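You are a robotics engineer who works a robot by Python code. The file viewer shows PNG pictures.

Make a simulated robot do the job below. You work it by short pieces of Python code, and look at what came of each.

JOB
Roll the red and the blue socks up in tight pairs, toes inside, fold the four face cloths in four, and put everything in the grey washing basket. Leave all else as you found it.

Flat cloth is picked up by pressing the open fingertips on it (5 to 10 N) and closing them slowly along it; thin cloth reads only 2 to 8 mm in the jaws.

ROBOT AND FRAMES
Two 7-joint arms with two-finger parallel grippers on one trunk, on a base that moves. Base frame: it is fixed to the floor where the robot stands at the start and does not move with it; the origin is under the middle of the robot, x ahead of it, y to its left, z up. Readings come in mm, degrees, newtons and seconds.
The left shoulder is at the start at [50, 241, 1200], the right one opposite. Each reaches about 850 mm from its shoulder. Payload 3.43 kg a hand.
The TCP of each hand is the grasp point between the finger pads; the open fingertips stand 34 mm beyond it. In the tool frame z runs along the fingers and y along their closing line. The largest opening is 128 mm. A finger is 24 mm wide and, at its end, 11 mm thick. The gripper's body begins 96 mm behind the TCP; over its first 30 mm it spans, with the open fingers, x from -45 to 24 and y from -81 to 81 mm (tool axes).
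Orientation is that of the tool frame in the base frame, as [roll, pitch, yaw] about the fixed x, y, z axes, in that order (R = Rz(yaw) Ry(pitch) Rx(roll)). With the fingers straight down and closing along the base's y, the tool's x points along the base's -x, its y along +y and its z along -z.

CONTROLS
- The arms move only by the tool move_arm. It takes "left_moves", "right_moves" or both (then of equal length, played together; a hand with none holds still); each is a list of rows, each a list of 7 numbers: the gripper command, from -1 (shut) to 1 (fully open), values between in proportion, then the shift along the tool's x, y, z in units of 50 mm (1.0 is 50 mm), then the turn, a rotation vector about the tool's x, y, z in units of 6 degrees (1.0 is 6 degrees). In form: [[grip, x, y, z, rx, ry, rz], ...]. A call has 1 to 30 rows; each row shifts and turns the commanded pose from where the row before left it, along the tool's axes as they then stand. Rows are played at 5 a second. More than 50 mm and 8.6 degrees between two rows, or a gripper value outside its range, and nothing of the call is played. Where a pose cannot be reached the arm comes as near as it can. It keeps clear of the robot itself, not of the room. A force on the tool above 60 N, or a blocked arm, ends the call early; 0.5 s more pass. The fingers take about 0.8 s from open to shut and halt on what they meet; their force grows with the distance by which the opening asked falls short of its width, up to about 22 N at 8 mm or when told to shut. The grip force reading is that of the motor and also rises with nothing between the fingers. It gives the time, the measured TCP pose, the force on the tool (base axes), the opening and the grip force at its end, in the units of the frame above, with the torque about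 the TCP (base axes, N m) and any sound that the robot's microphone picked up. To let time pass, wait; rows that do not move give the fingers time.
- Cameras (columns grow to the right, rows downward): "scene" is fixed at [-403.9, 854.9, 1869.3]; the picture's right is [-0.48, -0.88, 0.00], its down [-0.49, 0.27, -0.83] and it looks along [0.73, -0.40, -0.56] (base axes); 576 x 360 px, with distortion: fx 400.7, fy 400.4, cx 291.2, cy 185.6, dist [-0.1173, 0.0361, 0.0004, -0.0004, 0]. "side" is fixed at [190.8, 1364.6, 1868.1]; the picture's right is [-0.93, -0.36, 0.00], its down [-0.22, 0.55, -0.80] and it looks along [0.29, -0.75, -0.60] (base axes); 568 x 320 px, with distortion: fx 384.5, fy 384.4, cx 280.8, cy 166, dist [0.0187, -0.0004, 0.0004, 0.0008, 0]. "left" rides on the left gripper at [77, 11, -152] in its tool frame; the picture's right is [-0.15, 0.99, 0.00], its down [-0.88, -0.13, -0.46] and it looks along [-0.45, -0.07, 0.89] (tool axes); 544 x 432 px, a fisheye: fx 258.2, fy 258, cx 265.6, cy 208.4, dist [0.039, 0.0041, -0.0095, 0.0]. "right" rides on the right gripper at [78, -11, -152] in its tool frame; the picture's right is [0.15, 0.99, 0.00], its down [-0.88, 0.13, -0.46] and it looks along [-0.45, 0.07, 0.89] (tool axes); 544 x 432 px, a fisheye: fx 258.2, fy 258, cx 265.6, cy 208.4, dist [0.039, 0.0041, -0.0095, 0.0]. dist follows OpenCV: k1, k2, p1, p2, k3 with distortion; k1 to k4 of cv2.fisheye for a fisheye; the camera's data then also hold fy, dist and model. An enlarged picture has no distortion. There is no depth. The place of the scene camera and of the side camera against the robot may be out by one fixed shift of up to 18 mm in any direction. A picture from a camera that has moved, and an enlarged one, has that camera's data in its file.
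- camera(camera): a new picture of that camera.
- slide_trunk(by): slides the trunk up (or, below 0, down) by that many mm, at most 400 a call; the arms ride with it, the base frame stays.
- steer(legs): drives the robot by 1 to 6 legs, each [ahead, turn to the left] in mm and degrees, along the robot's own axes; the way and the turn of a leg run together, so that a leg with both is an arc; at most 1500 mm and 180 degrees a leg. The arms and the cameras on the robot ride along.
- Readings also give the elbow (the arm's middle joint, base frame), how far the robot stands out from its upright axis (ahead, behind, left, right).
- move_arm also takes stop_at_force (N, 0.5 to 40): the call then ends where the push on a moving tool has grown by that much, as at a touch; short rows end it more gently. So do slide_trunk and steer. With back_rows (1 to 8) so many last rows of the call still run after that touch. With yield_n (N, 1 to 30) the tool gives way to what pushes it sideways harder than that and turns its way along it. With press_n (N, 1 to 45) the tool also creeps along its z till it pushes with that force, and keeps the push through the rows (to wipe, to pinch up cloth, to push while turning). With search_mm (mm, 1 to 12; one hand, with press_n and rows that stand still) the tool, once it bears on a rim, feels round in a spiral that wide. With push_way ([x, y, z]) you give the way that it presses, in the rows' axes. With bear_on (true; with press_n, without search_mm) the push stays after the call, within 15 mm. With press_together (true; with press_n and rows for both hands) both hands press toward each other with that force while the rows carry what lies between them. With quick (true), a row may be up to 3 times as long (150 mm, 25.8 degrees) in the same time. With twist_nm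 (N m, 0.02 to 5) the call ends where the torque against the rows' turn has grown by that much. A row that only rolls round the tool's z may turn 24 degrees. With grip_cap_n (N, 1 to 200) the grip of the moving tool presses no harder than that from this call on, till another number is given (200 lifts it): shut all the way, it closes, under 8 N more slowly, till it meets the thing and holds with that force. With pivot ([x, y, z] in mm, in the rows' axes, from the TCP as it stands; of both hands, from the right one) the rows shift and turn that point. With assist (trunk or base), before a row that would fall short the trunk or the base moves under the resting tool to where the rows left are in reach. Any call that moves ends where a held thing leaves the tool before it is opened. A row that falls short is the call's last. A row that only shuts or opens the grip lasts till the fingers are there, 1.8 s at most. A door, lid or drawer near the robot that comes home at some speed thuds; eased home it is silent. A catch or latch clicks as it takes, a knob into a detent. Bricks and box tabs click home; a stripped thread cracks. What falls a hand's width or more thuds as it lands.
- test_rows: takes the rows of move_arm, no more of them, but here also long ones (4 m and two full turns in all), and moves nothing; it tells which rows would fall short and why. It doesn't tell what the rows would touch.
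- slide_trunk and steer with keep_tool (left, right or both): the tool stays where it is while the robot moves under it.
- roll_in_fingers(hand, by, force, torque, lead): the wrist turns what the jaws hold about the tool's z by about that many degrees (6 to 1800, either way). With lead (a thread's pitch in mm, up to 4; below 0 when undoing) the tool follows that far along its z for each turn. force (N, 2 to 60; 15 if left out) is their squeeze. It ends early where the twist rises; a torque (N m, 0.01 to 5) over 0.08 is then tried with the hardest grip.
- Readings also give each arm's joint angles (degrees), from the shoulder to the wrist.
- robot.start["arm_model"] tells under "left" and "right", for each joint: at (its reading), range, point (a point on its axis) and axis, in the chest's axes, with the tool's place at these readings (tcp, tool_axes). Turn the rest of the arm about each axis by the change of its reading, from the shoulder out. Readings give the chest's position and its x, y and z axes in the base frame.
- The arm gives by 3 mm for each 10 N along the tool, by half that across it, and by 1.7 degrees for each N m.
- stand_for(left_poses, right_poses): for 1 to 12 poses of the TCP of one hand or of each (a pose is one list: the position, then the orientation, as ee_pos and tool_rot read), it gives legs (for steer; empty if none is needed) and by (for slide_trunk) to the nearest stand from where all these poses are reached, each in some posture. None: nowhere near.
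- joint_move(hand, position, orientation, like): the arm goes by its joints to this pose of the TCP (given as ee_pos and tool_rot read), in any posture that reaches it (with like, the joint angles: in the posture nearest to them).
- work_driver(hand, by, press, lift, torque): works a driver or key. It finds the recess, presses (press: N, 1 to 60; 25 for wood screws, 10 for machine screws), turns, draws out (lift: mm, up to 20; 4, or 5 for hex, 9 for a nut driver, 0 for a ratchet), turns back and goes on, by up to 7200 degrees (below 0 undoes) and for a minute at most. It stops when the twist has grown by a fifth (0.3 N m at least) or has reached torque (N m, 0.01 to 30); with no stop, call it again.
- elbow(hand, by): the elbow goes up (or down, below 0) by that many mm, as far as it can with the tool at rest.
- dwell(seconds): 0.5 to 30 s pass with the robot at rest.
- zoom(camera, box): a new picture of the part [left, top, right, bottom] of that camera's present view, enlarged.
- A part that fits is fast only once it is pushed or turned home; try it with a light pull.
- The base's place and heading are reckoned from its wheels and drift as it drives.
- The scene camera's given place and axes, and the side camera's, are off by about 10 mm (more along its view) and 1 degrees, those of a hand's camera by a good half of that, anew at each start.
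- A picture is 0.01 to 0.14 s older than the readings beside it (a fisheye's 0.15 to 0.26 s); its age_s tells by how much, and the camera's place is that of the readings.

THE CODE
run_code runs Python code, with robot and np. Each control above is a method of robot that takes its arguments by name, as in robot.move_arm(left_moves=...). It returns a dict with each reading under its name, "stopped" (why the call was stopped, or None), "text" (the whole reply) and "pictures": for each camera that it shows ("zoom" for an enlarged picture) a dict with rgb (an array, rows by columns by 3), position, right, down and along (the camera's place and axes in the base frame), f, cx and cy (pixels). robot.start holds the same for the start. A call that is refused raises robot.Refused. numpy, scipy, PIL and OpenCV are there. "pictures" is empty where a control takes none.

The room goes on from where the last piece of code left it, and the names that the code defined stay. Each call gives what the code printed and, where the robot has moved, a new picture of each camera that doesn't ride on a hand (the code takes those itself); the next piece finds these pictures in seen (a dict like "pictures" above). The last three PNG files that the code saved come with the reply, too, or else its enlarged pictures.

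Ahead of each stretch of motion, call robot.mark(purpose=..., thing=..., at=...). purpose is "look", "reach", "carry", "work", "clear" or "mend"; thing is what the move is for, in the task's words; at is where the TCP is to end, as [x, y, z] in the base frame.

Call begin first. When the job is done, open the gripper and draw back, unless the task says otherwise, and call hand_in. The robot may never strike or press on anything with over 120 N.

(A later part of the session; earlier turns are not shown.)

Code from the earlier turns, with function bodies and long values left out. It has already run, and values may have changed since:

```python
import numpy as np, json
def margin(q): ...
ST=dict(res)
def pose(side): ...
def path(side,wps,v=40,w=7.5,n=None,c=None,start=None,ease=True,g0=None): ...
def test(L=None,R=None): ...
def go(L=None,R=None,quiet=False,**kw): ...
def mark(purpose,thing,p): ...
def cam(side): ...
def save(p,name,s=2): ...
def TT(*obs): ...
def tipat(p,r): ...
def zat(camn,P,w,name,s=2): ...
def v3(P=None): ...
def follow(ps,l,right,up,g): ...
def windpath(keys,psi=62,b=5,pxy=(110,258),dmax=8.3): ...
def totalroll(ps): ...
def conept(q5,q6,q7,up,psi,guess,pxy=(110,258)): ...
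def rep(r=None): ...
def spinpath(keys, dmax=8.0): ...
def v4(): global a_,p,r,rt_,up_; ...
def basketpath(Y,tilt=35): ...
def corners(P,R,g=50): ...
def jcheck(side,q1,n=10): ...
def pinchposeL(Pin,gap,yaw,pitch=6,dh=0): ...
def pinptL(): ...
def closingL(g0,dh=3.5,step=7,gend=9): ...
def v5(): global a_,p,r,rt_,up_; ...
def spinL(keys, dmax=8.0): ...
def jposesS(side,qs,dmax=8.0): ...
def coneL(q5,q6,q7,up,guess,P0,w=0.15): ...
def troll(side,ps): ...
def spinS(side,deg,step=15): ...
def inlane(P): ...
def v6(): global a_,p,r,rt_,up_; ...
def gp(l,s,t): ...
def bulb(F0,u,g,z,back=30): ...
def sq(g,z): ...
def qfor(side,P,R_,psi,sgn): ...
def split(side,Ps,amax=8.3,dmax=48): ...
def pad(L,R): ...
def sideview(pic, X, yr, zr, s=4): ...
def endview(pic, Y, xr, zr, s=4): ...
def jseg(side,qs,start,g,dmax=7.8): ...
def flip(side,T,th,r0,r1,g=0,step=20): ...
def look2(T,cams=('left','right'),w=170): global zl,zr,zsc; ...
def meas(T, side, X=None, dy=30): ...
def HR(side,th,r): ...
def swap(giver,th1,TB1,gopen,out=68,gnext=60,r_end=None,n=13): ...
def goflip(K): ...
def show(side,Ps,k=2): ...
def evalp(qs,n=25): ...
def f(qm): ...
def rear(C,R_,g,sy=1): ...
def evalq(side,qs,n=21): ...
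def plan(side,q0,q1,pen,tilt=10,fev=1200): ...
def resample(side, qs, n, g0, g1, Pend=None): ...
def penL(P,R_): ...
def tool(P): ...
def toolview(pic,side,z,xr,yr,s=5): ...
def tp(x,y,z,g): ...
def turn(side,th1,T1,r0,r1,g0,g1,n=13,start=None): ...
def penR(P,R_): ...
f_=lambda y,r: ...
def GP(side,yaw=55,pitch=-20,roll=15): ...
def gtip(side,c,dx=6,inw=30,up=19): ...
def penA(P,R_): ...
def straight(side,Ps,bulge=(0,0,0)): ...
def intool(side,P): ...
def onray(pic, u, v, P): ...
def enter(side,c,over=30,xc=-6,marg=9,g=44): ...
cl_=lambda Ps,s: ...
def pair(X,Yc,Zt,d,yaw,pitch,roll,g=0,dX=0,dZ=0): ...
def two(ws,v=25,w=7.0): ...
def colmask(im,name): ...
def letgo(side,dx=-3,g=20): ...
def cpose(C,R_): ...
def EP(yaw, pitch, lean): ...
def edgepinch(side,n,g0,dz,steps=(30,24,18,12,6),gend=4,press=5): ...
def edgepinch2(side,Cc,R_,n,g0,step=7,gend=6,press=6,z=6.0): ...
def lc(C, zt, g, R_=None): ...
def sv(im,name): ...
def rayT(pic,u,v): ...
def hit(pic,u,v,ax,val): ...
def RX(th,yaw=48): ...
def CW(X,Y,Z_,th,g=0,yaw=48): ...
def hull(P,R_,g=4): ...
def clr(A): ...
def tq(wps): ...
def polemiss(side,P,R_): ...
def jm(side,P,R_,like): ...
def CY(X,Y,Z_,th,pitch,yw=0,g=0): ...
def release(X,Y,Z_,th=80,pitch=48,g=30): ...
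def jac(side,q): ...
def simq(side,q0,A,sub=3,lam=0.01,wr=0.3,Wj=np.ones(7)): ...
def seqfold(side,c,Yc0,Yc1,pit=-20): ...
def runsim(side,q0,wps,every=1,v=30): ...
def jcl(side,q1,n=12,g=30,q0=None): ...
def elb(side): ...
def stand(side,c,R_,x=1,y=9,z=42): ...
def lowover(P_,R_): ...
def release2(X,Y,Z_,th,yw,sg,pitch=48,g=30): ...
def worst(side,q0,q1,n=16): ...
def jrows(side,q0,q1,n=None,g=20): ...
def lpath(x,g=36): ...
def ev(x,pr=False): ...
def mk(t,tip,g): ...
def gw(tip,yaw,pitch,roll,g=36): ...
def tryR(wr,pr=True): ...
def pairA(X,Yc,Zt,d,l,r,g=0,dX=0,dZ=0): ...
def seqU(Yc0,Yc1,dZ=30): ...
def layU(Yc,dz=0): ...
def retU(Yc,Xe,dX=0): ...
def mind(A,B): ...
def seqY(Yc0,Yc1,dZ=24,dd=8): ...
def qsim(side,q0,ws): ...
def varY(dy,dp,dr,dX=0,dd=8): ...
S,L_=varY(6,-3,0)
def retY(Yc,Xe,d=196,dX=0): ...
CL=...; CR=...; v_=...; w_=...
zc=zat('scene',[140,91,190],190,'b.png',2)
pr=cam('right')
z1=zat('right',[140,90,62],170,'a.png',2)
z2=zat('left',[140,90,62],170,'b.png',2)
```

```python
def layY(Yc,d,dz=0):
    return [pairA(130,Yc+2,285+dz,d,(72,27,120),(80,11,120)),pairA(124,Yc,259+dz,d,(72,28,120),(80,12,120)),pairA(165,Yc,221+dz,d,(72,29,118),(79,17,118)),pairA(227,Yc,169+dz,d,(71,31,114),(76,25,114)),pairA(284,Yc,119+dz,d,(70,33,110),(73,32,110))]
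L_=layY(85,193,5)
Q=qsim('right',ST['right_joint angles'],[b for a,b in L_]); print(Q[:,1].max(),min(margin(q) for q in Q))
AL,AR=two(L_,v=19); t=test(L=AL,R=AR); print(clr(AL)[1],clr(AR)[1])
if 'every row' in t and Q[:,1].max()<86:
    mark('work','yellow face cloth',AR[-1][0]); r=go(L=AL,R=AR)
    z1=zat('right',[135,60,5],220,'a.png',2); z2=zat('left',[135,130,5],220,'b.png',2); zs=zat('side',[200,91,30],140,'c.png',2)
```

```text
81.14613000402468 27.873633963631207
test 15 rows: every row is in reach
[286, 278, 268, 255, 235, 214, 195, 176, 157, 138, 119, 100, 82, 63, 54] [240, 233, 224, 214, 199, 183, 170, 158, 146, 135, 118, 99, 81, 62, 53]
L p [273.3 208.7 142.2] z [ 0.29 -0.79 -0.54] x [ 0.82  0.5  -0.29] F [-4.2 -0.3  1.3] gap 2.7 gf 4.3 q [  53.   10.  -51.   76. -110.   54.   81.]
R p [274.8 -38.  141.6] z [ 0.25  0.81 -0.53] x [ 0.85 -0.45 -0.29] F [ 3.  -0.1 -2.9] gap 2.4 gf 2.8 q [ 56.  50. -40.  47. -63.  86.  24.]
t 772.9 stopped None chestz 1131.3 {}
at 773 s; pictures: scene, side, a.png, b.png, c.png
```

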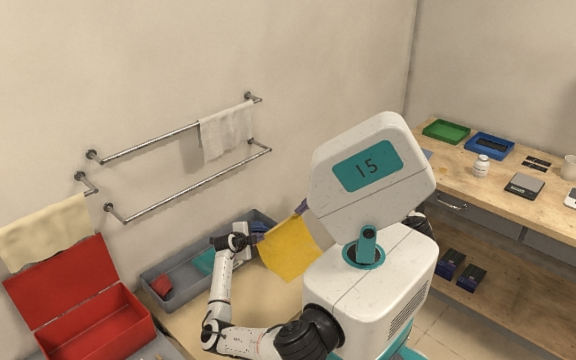

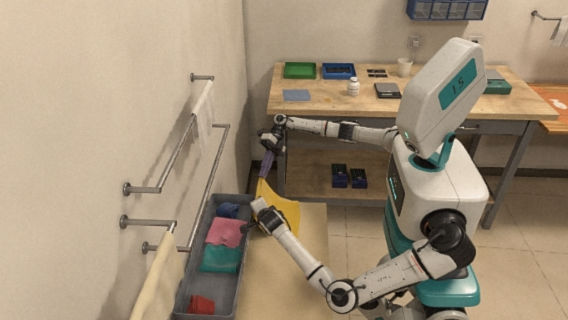

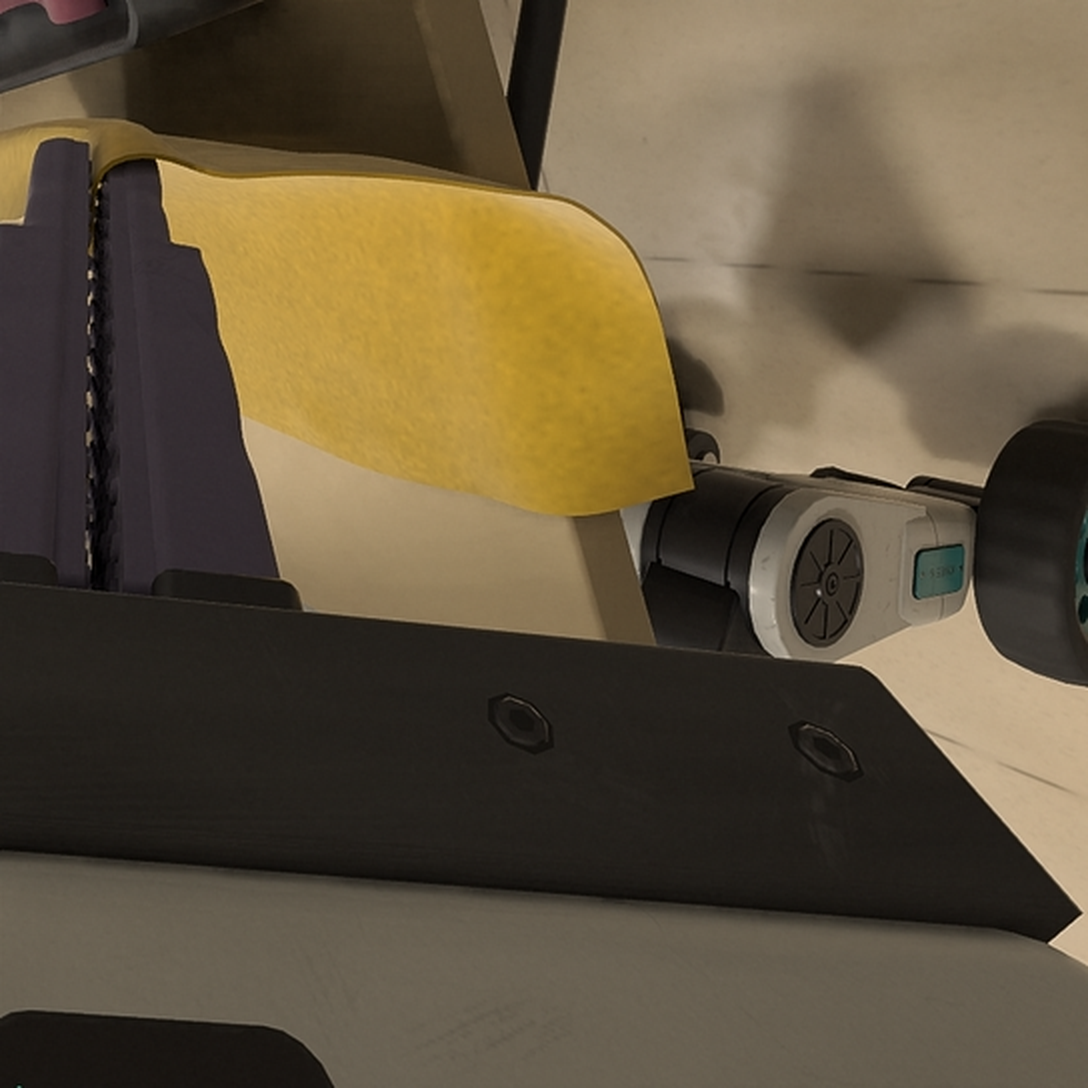

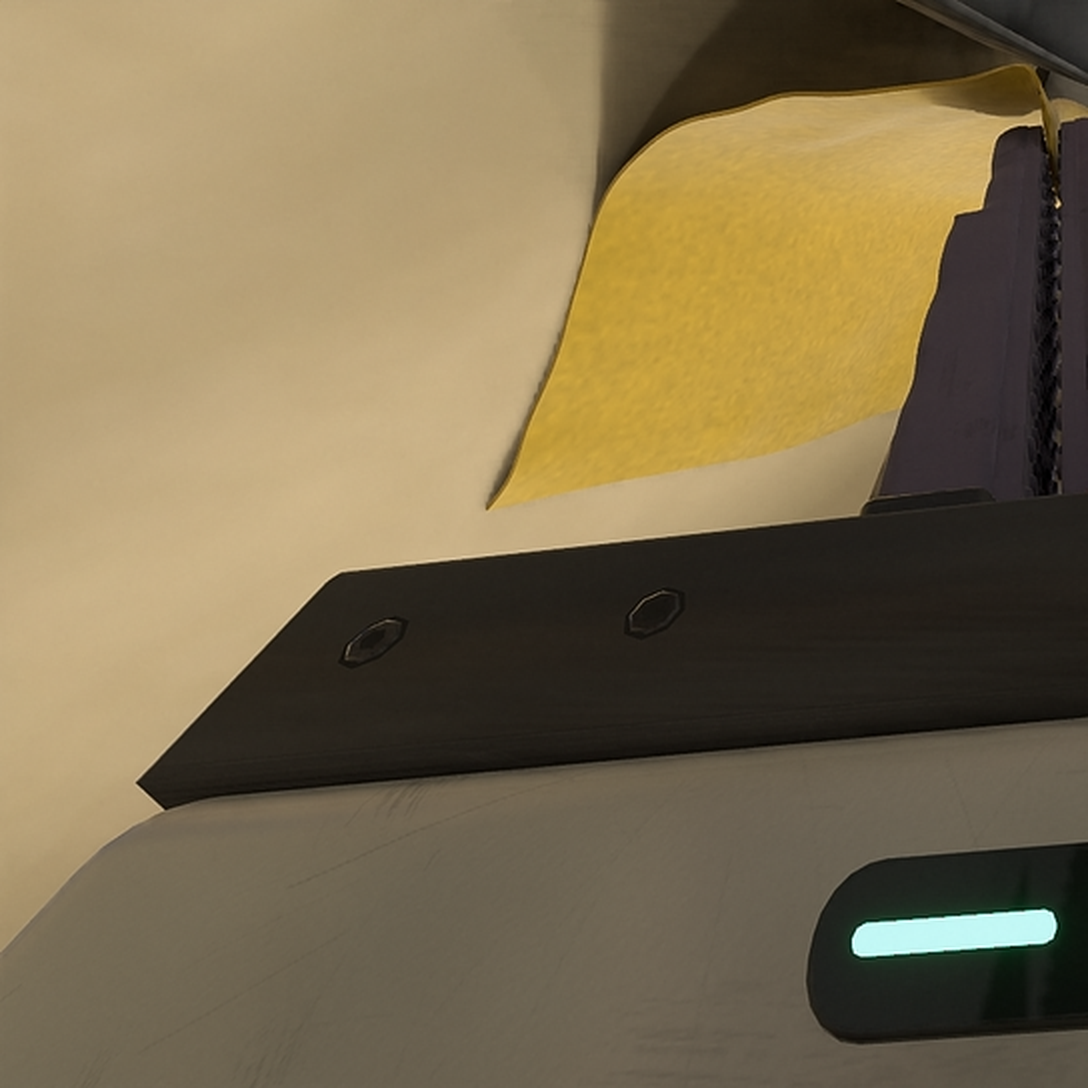

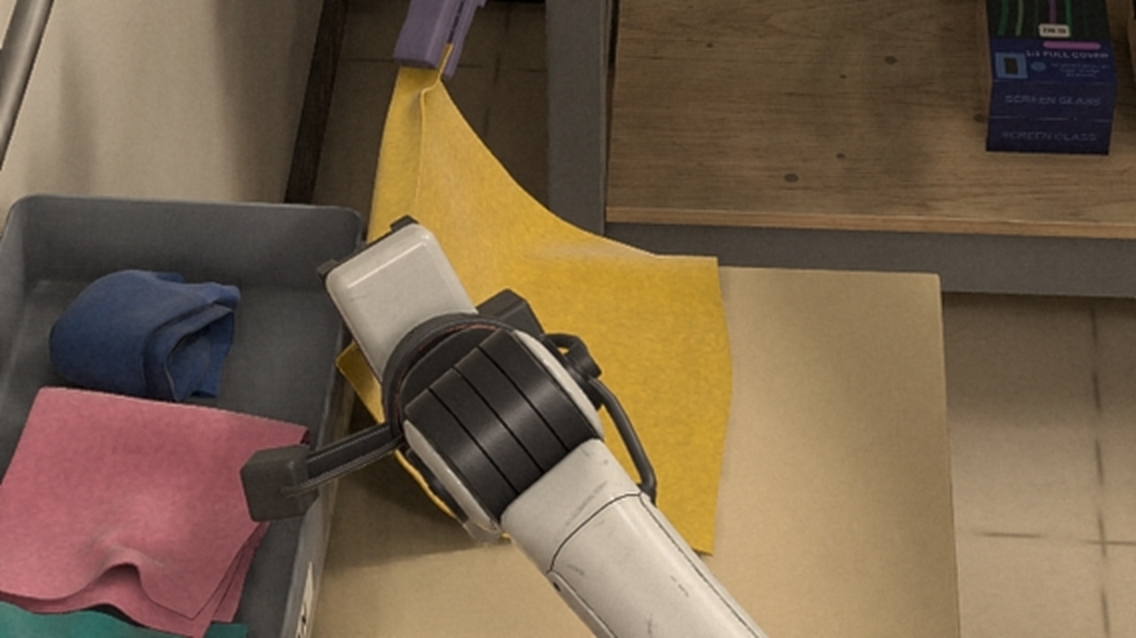

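```python
print(hit(z2,487,509,2,5),hit(z2,890,411,2,5),hit(z2,700,468,2,5),hit(z2,598,210,2,5))
print(hit(z1,560,515,2,5),hit(z1,400,478,2,5),hit(z1,248,418,2,5),hit(z1,693,488,0,130),hit(z1,693,488,2,-10))
print(hit(zs,712,555,2,5),hit(zs,732,360,2,5),hit(zs,720,267,2,5),hit(zs,940,273,2,4))
for s in('left','right'):
    p,r_=pose(s); print(p+34*r_[:,2])
```

```text
[126.6 205.8   5. ] [126.7  11.9   5. ] [121.6 127.2   5. ] [221.5 201.4   5. ]
[126.4   2.4   5. ] [119.2  72.9   5. ] [124.3 169.3   5. ] [130.  -25.2 -20.1] [138.1 -32.4 -10. ]
[124.1 219.6   5. ] [117.4  85.7   5. ] [125.4  15.6   5. ] [ 8.4 12.2  4. ]
[283.05 181.93 123.71]
[283.21 -10.45 123.58]
at 773 s; pictures: none, as the robot has not moved
```

```python
R_=retY(86.5,141,d=193,dX=-5)
AL,AR=two(R_,v=17); t=test(L=AL,R=AR); show('left',AL[::-1],20); show('right',AR[::-1],20)
if 'every row' in t:
    mark('work','yellow face cloth',AR[-1][0]); r=go(L=AL,R=AR)
    z1=zat('right',[160,0,5],200,'a.png',2); z2=zat('left',[160,195,5],200,'b.png',2); zs=zat('side',[190,91,10],110,'c.png',2)
```

```text
test 12 rows: every row is in reach
[138. 183.  19.] z [ 0.29 -0.72 -0.63] x [0.93 0.37 0.  ] minZ -9.0 maxX 190.0 maxY 390.0
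[143. -10.  19.] z [ 0.13  0.77 -0.63] x [ 0.98 -0.17  0.  ] minZ -9.0 maxX 223.0 maxY 14.0
L p [128.9 208.1  40.5] z [ 0.29 -0.72 -0.63] x [ 0.93  0.38 -0.  ] F [-1.5  0.7  1.8] gap 2.7 gf 5.2 q [  37.   19.  -63.  103. -136.   51.   87.]
R p [139.3 -36.3  40.9] z [ 0.13  0.77 -0.63] x [ 0.98 -0.18 -0.01] F [ 2.1  0.7 -2.1] gap 2.4 gf 2.9 q [ 26.  66. -36.  76. -56.  74.  -3.]
t 775.7 stopped None chestz 1131.3 {}
at 776 s; pictures: scene, side, a.png, b.png, c.png
```

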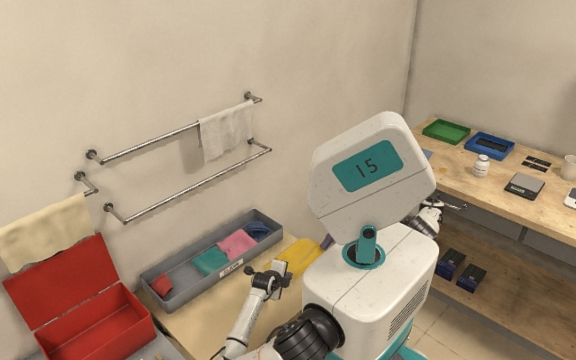

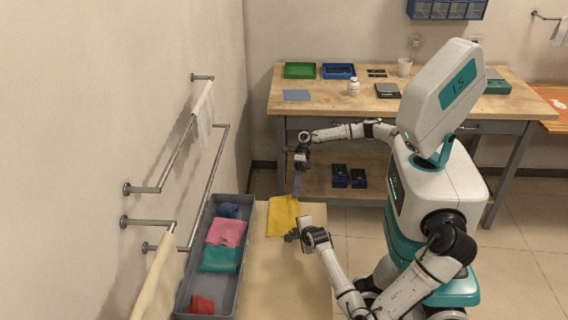

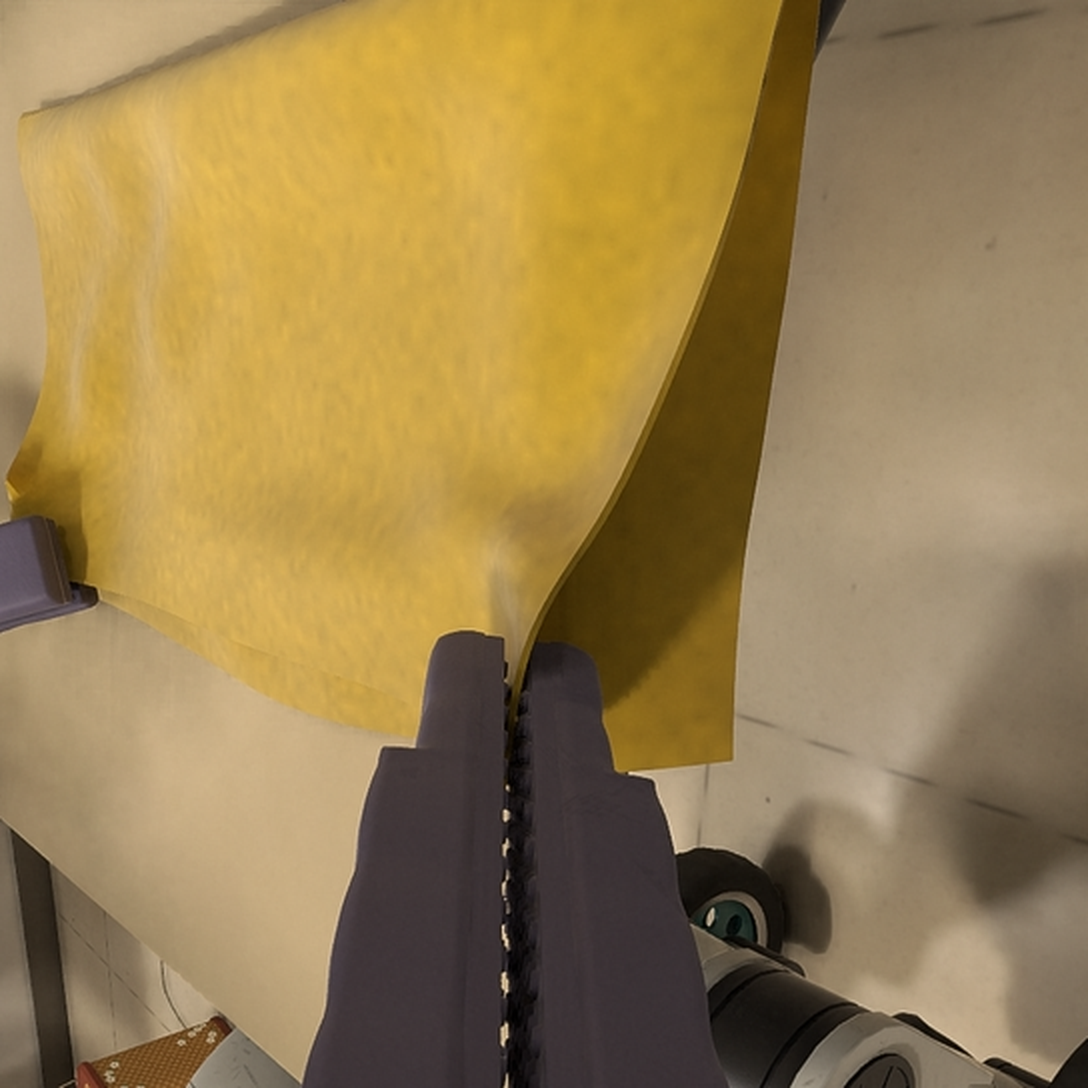

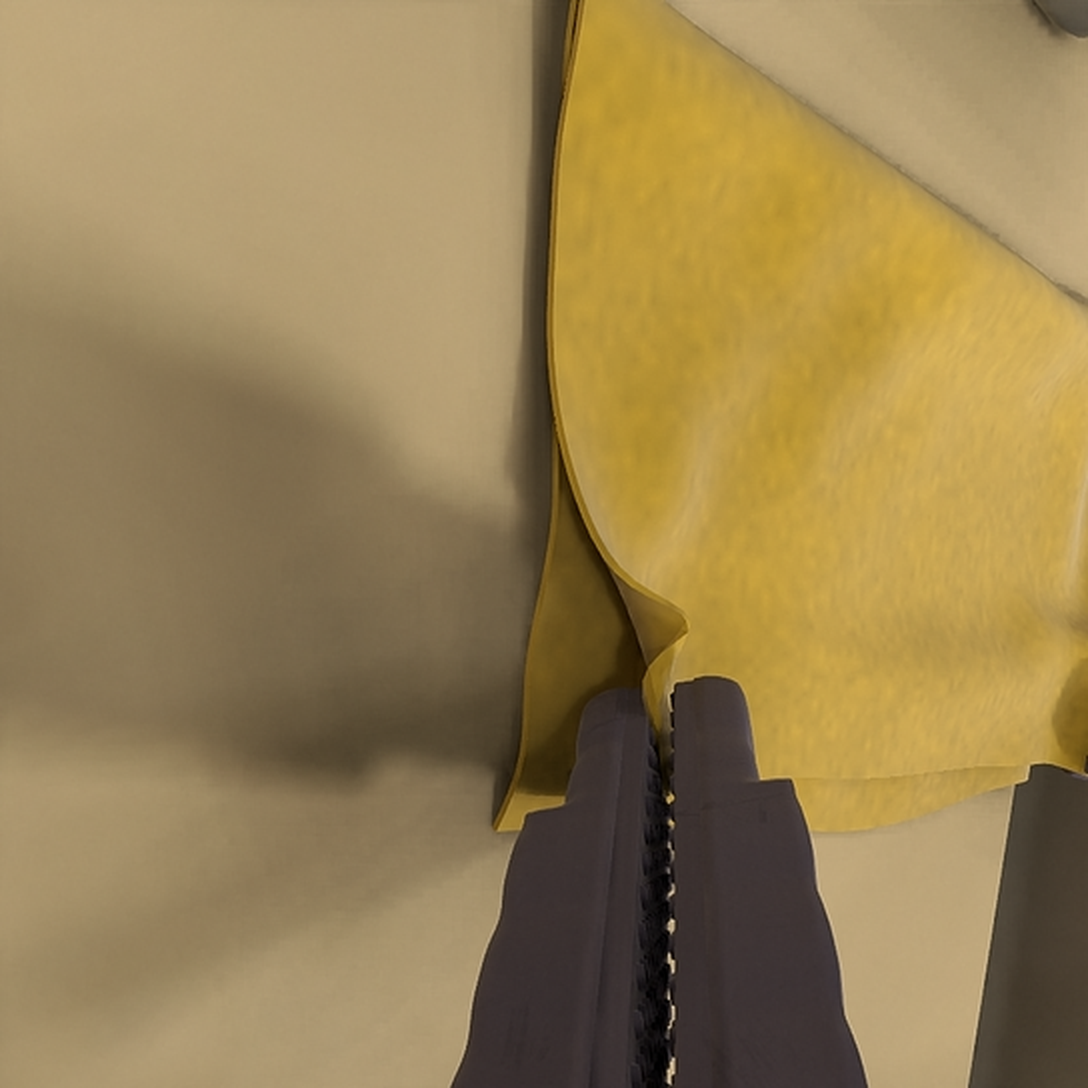

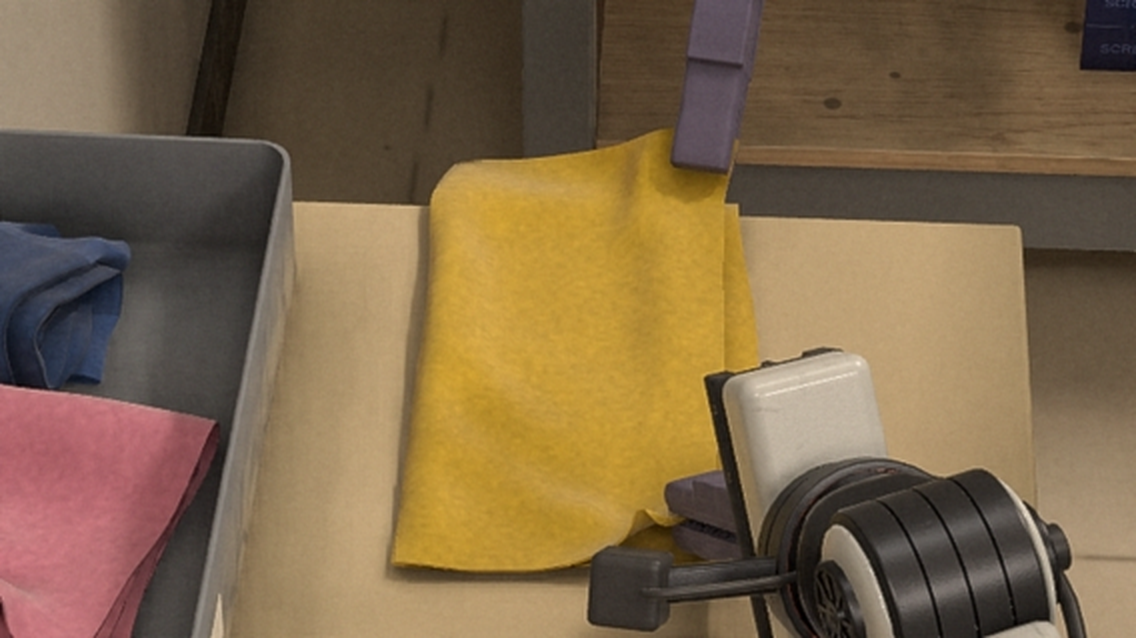

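```python
GL=letgo('left',dx=-5)[:9]; GR_=letgo('right',dx=-7)[:9]
def gl(tip,yaw,pitch,roll,g=36): R_=GP('left',yaw,pitch,roll); return (tipat(tip,R_),R_,g)
wl_=[gl([135,330,130],66,30,80,30),gl([170,530,300],58,14,45,36)]
wr_=[lc((172,-36),-30,52)]
AL=path('left',wl_,v=34,w=7,start=GL[-1][:2],g0=20); AR=path('right',wr_,v=20,w=6,start=GR_[-1][:2],g0=20)
print(len(AL),len(AR)); show('right',GR_[-1:]+AR,2)
P_=pad(GL+AL,GR_+AR); test(**P_)
print(simq('left',ST['left_joint angles'],P_['L'])[::4].round()); print(simq('right',ST['right_joint angles'],P_['R'])[::4].round())
zw=zat('scene',[425,180,480],130,'a.png',2); zw2=zat('side',[425,180,480],70,'b.png',2)
```

```text
13 10
[129. -54.  42.] z [ 0.13  0.77 -0.63] x [ 0.98 -0.18 -0.01] minZ 13.0 maxX 209.0 maxY -29.0
[138. -50.  33.] z [ 0.23  0.81 -0.54] x [ 0.96 -0.26  0.02] minZ 3.0 maxX 200.0 maxY -28.0
[150. -47.  23.] z [ 0.36  0.84 -0.4 ] x [ 0.92 -0.38  0.04] minZ -10.0 maxX 185.0 maxY -29.0
[162. -45.  13.] z [ 0.49  0.83 -0.26] x [ 0.87 -0.49  0.04] minZ -26.0 maxX 176.0 maxY -30.0
[173. -44.   3.] z [ 0.6   0.79 -0.11] x [ 0.8  -0.6   0.03] minZ -57.0 maxX 184.0 maxY -33.0
[181. -44.  -4.] z [0.67 0.74 0.  ] x [ 0.74 -0.67  0.  ] minZ -79.0 maxX 190.0 maxY -36.0
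test 22 rows: every row is in reach
[[  37.   19.  -63.  103. -136.   51.   88.]
 [  37.   20.  -63.  105. -136.   52.   89.]
 [  36.   27.  -61.  113. -134.   54.   89.]
 [  37.   47.  -53.  123. -116.   44.   74.]
 [  35.   69.  -42.  127.  -85.   32.   40.]
 [  13.   89.  -15.  119.  -30.   32.  -20.]]
[[ 25.  67. -36.  77. -56.  73.  -3.]
 [ 24.  68. -35.  78. -55.  73.  -3.]
 [ 24.  71. -34.  73. -53.  79.  -6.]
 [ 10.  67. -27.  68. -35.  70. -19.]
 [  2.  54. -19.  60. -22.  69. -31.]
 [  2.  48. -17.  55. -19.  70. -34.]]
at 776 s; pictures: scene, side, a.png, b.png
```

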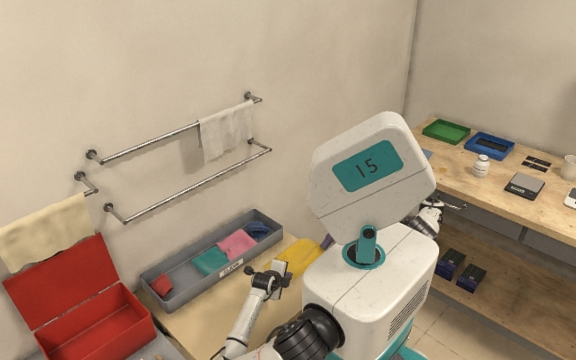

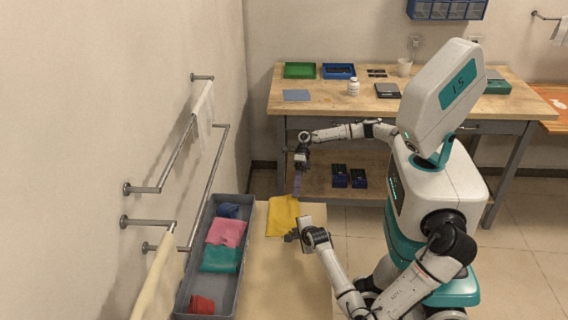

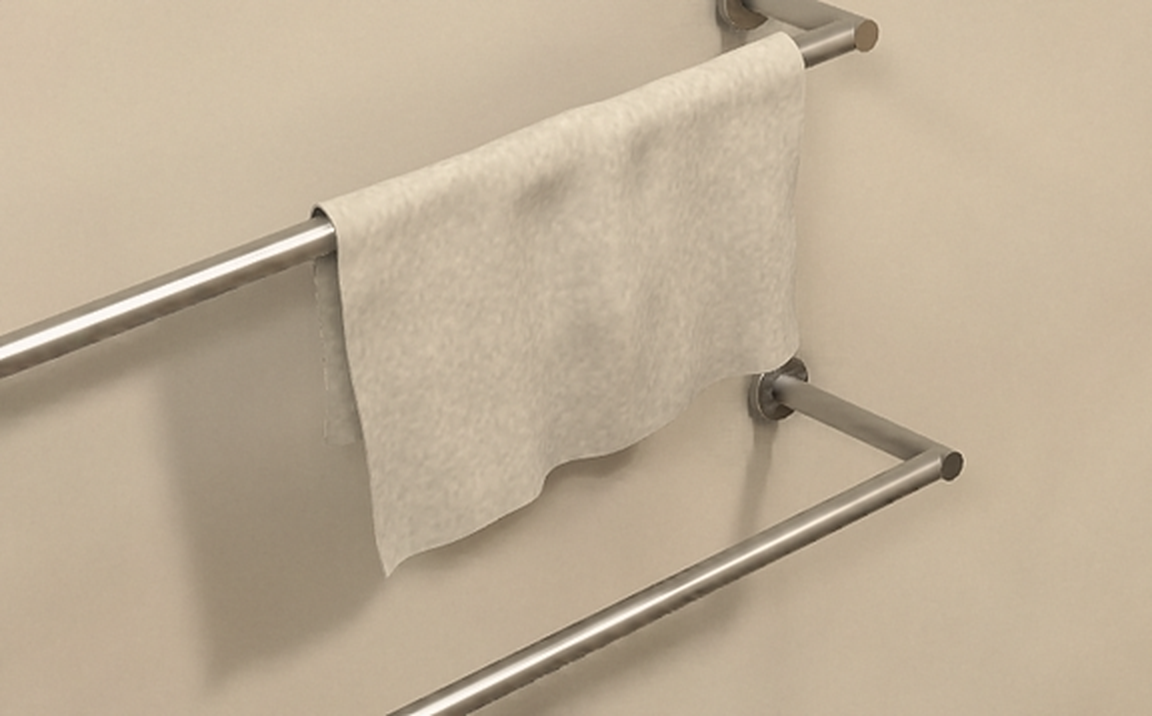

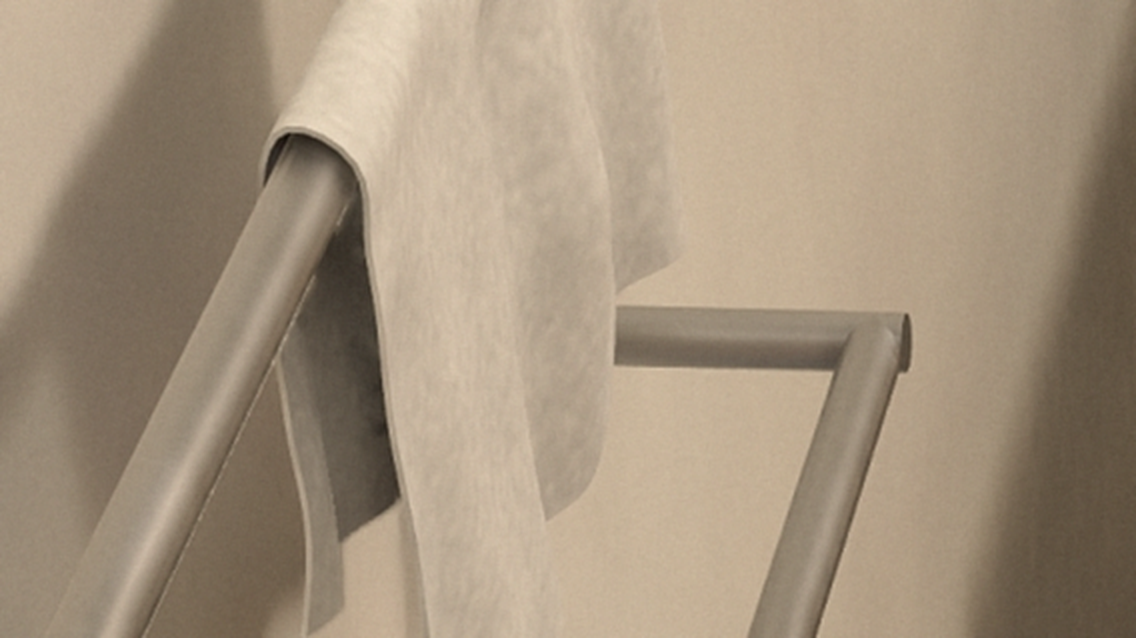

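```python
cLw=np.array([424.3,288.8,433]); cRw=np.array([420,76,450.])
RLw=GP('left',46,-4,-7); SLw=stand('left',cLw,RLw,x=-5,z=40)
RRw=GP('right',48,-6,-4); SRw=stand('right',cRw,RRw,x=-5,z=40)
def seqW(Yc0,Yc1,d):
    return [pairA(392,Yc0,450,d,(47,-3,2),(49,-4,5),dZ=-12),pairA(330,Yc0-4,468,d,(54,2,40),(56,0,40),dZ=-6),pairA(255,Yc0-16,466,d+1,(63,13,86),(66,4,84)),pairA(192,Yc0-40,428,d+2,(72,24,116),(76,7,114)),
            pairA(160,Yc1+25,362,d+3,(72,26,120),(79,8,120)),pairA(142,Yc1,312,d+4,(72,27,120),(79,10,120))]
qg=simq('left',ST['left_joint angles'],GL)[-1]
for wl_ in ([gl([150,330,110],62,34,84,30),gl([215,520,200],45,25,70)],
            [gl([160,330,110],58,34,84,30),gl([230,540,190],35,25,60)],
            [gl([160,330,110],58,34,84,30),gl([200,540,150],40,30,75)],
            [gl([160,330,130],58,30,80,30),gl([230,560,300],35,10,45)],
            [gl([140,330,90],62,36,88,30),gl([160,480,130],52,32,80)]):
    Q=qsim('left',qg,wl_); Q2=qsim('left',Q[-1],[gl([300,400,380],48,0,15),gl([360,335,428],46,-3,-5),(SLw,RLw,36)]); Q3=qsim('left',Q2[-1],[a for a,b in seqW(182,88,172)+layY(85,176)+retY(86,141,176)])
    print(Q[-1].round(),Q[:,1].max().round(),'|',Q2[-1].round(),Q2[:,1].max().round(),round(min(map(margin,Q2))),'|',Q3[-1].round(),Q3[:,1].max().round(),round(min(map(margin,Q3))))
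```

```text
[ 30.  78. -37. 120. -86.  26.  52.] 78.0 | [  70.   29.  -53.   88. -115.   21.   -2.] 77.0 22 | [  41.   19.  -68.  101. -136.   48.   91.] 26.0 26
[  29.   78.  -39.  124. -115.   24.   73.] 78.0 | [  74.   31.  -59.   88. -116.   18.    3.] 78.0 19 | [  47.   21.  -74.  101. -135.   44.   96.] 28.0 26
[  25.   81.  -39.  123. -102.   23.   72.] 81.0 | [  72.   30.  -56.   88. -116.   19.    1.] 81.0 18 | [  44.   20.  -72.  101. -135.   46.   94.] 28.0 26
[ 32.  90. -39. 126. -98.   5.  49.] 90.0 | [  74.   31.  -58.   88. -116.   18.    2.] 88.0 18 | [  46.   20.  -73.  101. -135.   45.   96.] 28.0 26
[ 26.  75. -42. 125. -95.  29.  63.] 75.0 | [  70.   29.  -53.   88. -115.   21.   -2.] 76.0 17 | [  41.   19.  -68.  101. -135.   48.   91.] 26.0 26
at 776 s; pictures: none, as the robot has not moved
```

```python
wl_=[gl([150,330,110],62,34,84,30),gl([212,512,200],46,25,70)]
AL=path('left',wl_,v=34,w=7,start=GL[-1][:2],g0=20)
P_=pad(GL+AL,GR_+AR); t=test(**P_)
if 'every row' in t:
    mark('clear','yellow face cloth',AR[-1][0]); r=go(**P_)
    z1=zat('right',[190,-20,0],200,'a.png',2); z2=zat('left',[190,90,5],130,'b.png',2); zs=zat('side',[190,91,10],110,'c.png',2)
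```

```text
test 20 rows: every row is in reach
L p [190.7 535.  213.8] z [ 0.63 -0.65 -0.42] x [0.78 0.55 0.31] F [-4.3  2.2  2.1] gap 34.7 gf 0.0 q [ 30.  77. -37. 120. -85.  27.  50.]
R p [158.1 -69.3  -4.1] z [0.67 0.75 0.  ] x [ 0.75 -0.67  0.01] F [ 3.1 -1.8 -3.3] gap 50.7 gf 0.1 q [  2.  48. -17.  54. -19.  71. -35.]
t 780.2 stopped None chestz 1131.7 {}
at 780 s; pictures: scene, side, a.png, b.png, c.png
```

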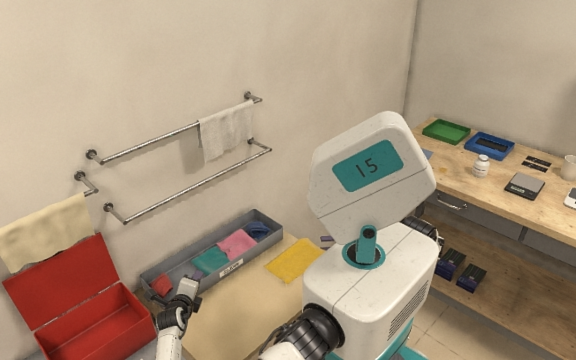

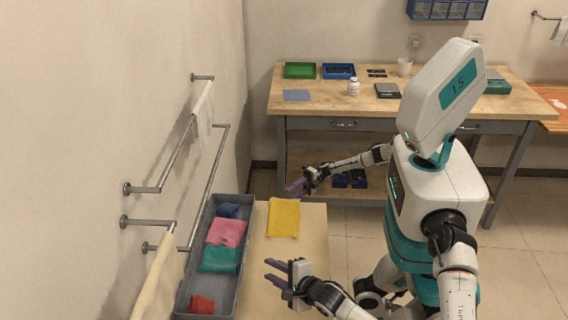

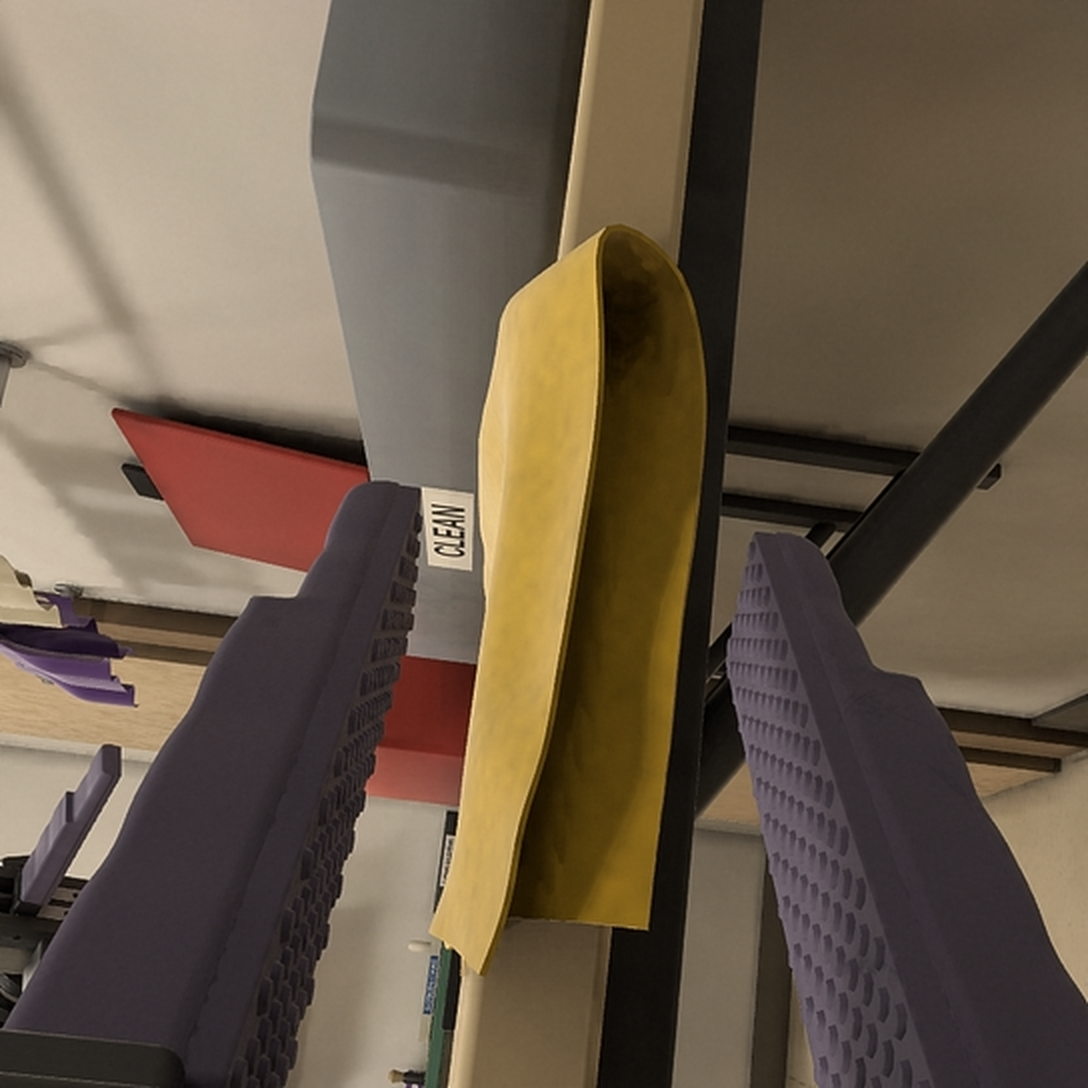

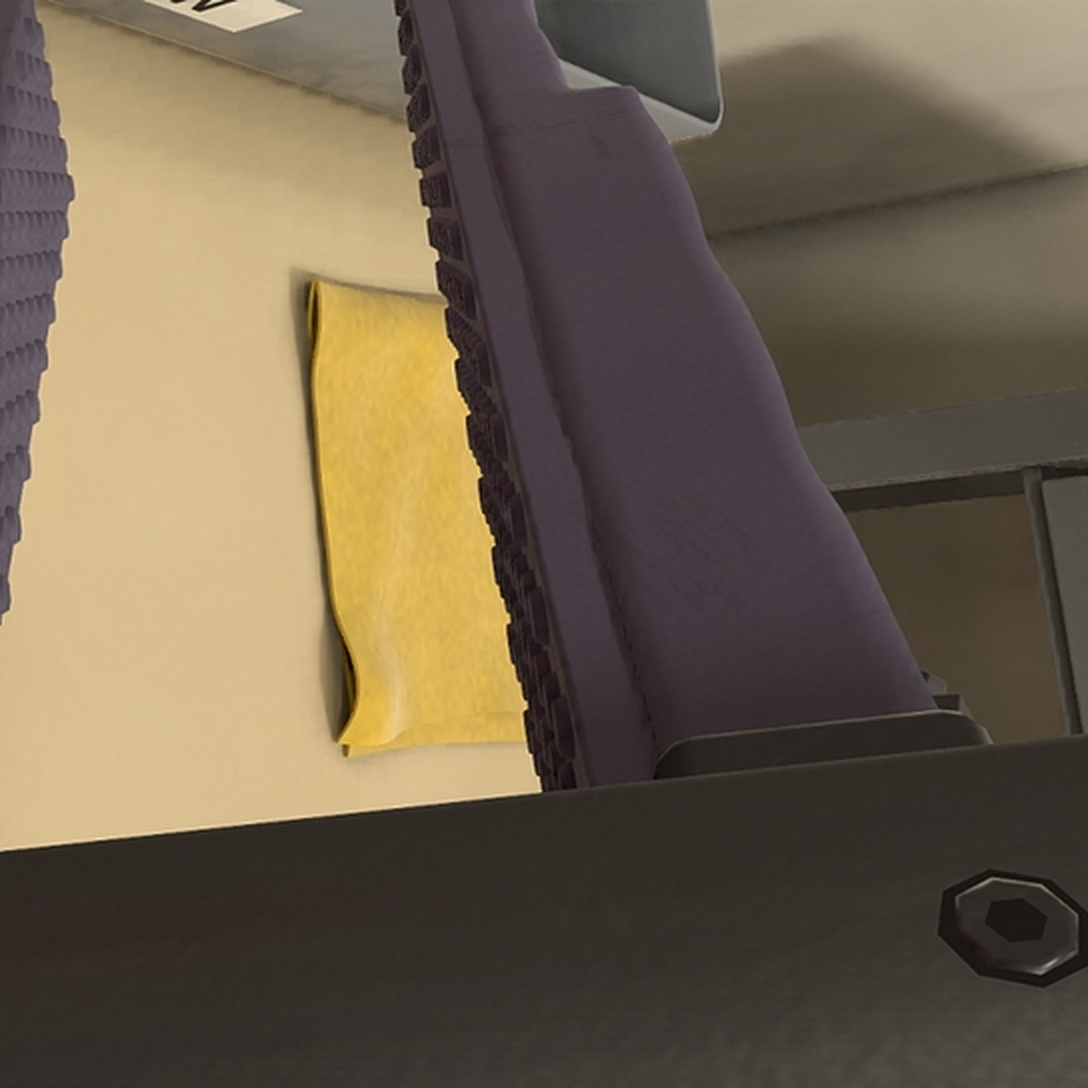

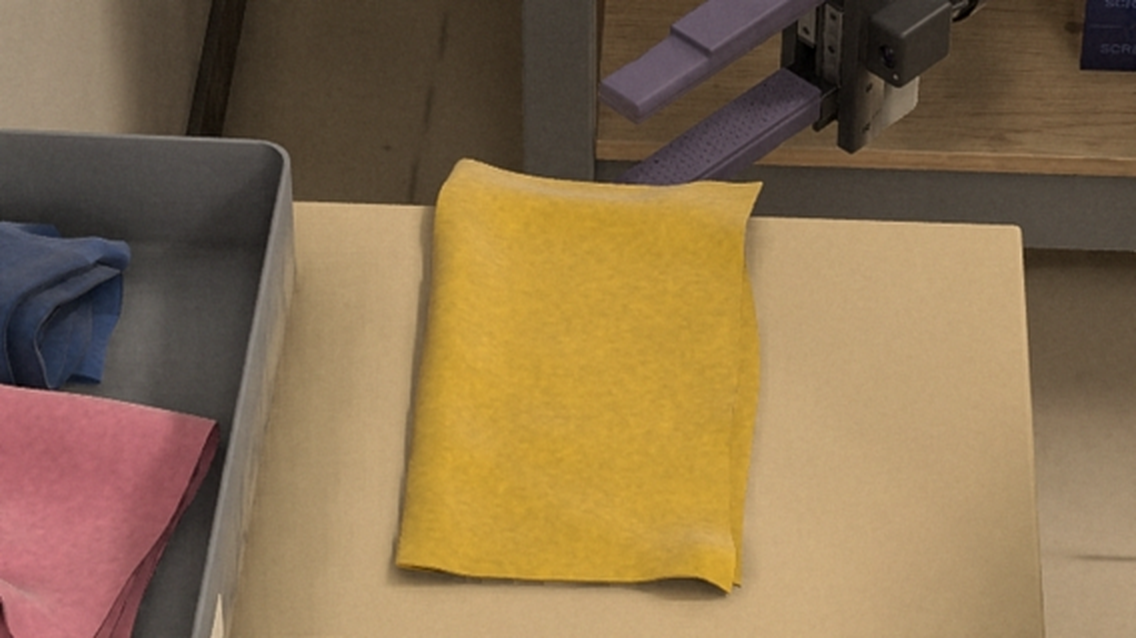

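```python
print('fold tip',hit(z1,615,226,1,-28),TT((z1,615,226),(zs,465,159)))
print('top corner',hit(z1,482,973,1,-30),TT((z1,482,973),(zs,762,183)))
print('low corner',hit(z1,649,929,1,-22),hit(z1,649,929,0,128))
for uv in((706,420),(690,600),(670,750)): print('low edge',hit(z1,*uv,1,-20),hit(z1,*uv,1,-25))
for uv in((600,420),(575,580),(545,750)): print('top edge',hit(z1,*uv,1,-30))
print('table edge',hit(z1,583,100,2,4),hit(z1,693,100,1,0),hit(z1,608,1000,1,0))
print(hit(z2,316,280,2,8),hit(z2,345,757,2,5),hit(z2,340,741,2,9))
```

```text
fold tip [254.1 -28.   -3.7] (array([248.4, -30.2,  -5.9]), [4.4, 4.4])
top corner [119.7 -30.    4.1] (array([118.4,  -7.4,   3.6]), [1.3, 1.3])
low corner [129.5 -22.  -22.4] [128.  -54.3 -17.6]
low edge [222.1 -20.  -24.8] [219.7 -25.  -24. ]
low edge [187.2 -20.  -24.8] [185.6 -25.  -24. ]
low edge [159.9 -20.  -23.6] [159.  -25.  -22.8]
top edge [214.4 -30.   -4.7]
top edge [184.8 -30.   -3.5]
top edge [155.5 -30.   -1.7]
table edge [325.4  29.7   4. ] [306.3  -0.  -19.1] [117.4   0.  -19.4]
[256.9 200.3   8. ] [125.1 204.4   5. ] [129.8 212.3   9. ]
at 780 s; pictures: none, as the robot has not moved
```

```python
Xm=188
w_=[lc((Xm-10,-19),-33.5,56),lc((Xm-1,-4),-32.5,56),lc((Xm,-3.6),-21,47),lc((Xm,-8),-6,33),lc((Xm,-13),6,21)]
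A=path('right',w_,v=11); t=test(R=A)
if 'every row' in t:
    mark('reach','yellow face cloth',A[-1][0]); r=go(R=A)
    z1=zat('right',[190,-20,5],200,'a.png',2); zs=zat('side',[190,20,10],70,'b.png',2)
```

```text
test 7 rows: every row is in reach
L p [190.6 535.  213.6] z [ 0.63 -0.65 -0.42] x [0.78 0.55 0.31] F [-4.1  2.5  2. ] gap 34.7 gf 0.1 q [ 30.  77. -37. 121. -85.  27.  51.]
R p [173.7 -46.7  17.1] z [0.67 0.74 0.  ] x [ 0.74 -0.67 -0.  ] F [ 4.6 -1.3 -4.5] gap 21.1 gf 0.0 q [  1.  49. -16.  63. -18.  63. -32.]
t 782.0 stopped None chestz 1131.7 {}
at 782 s; pictures: scene, side, a.png, b.png
```

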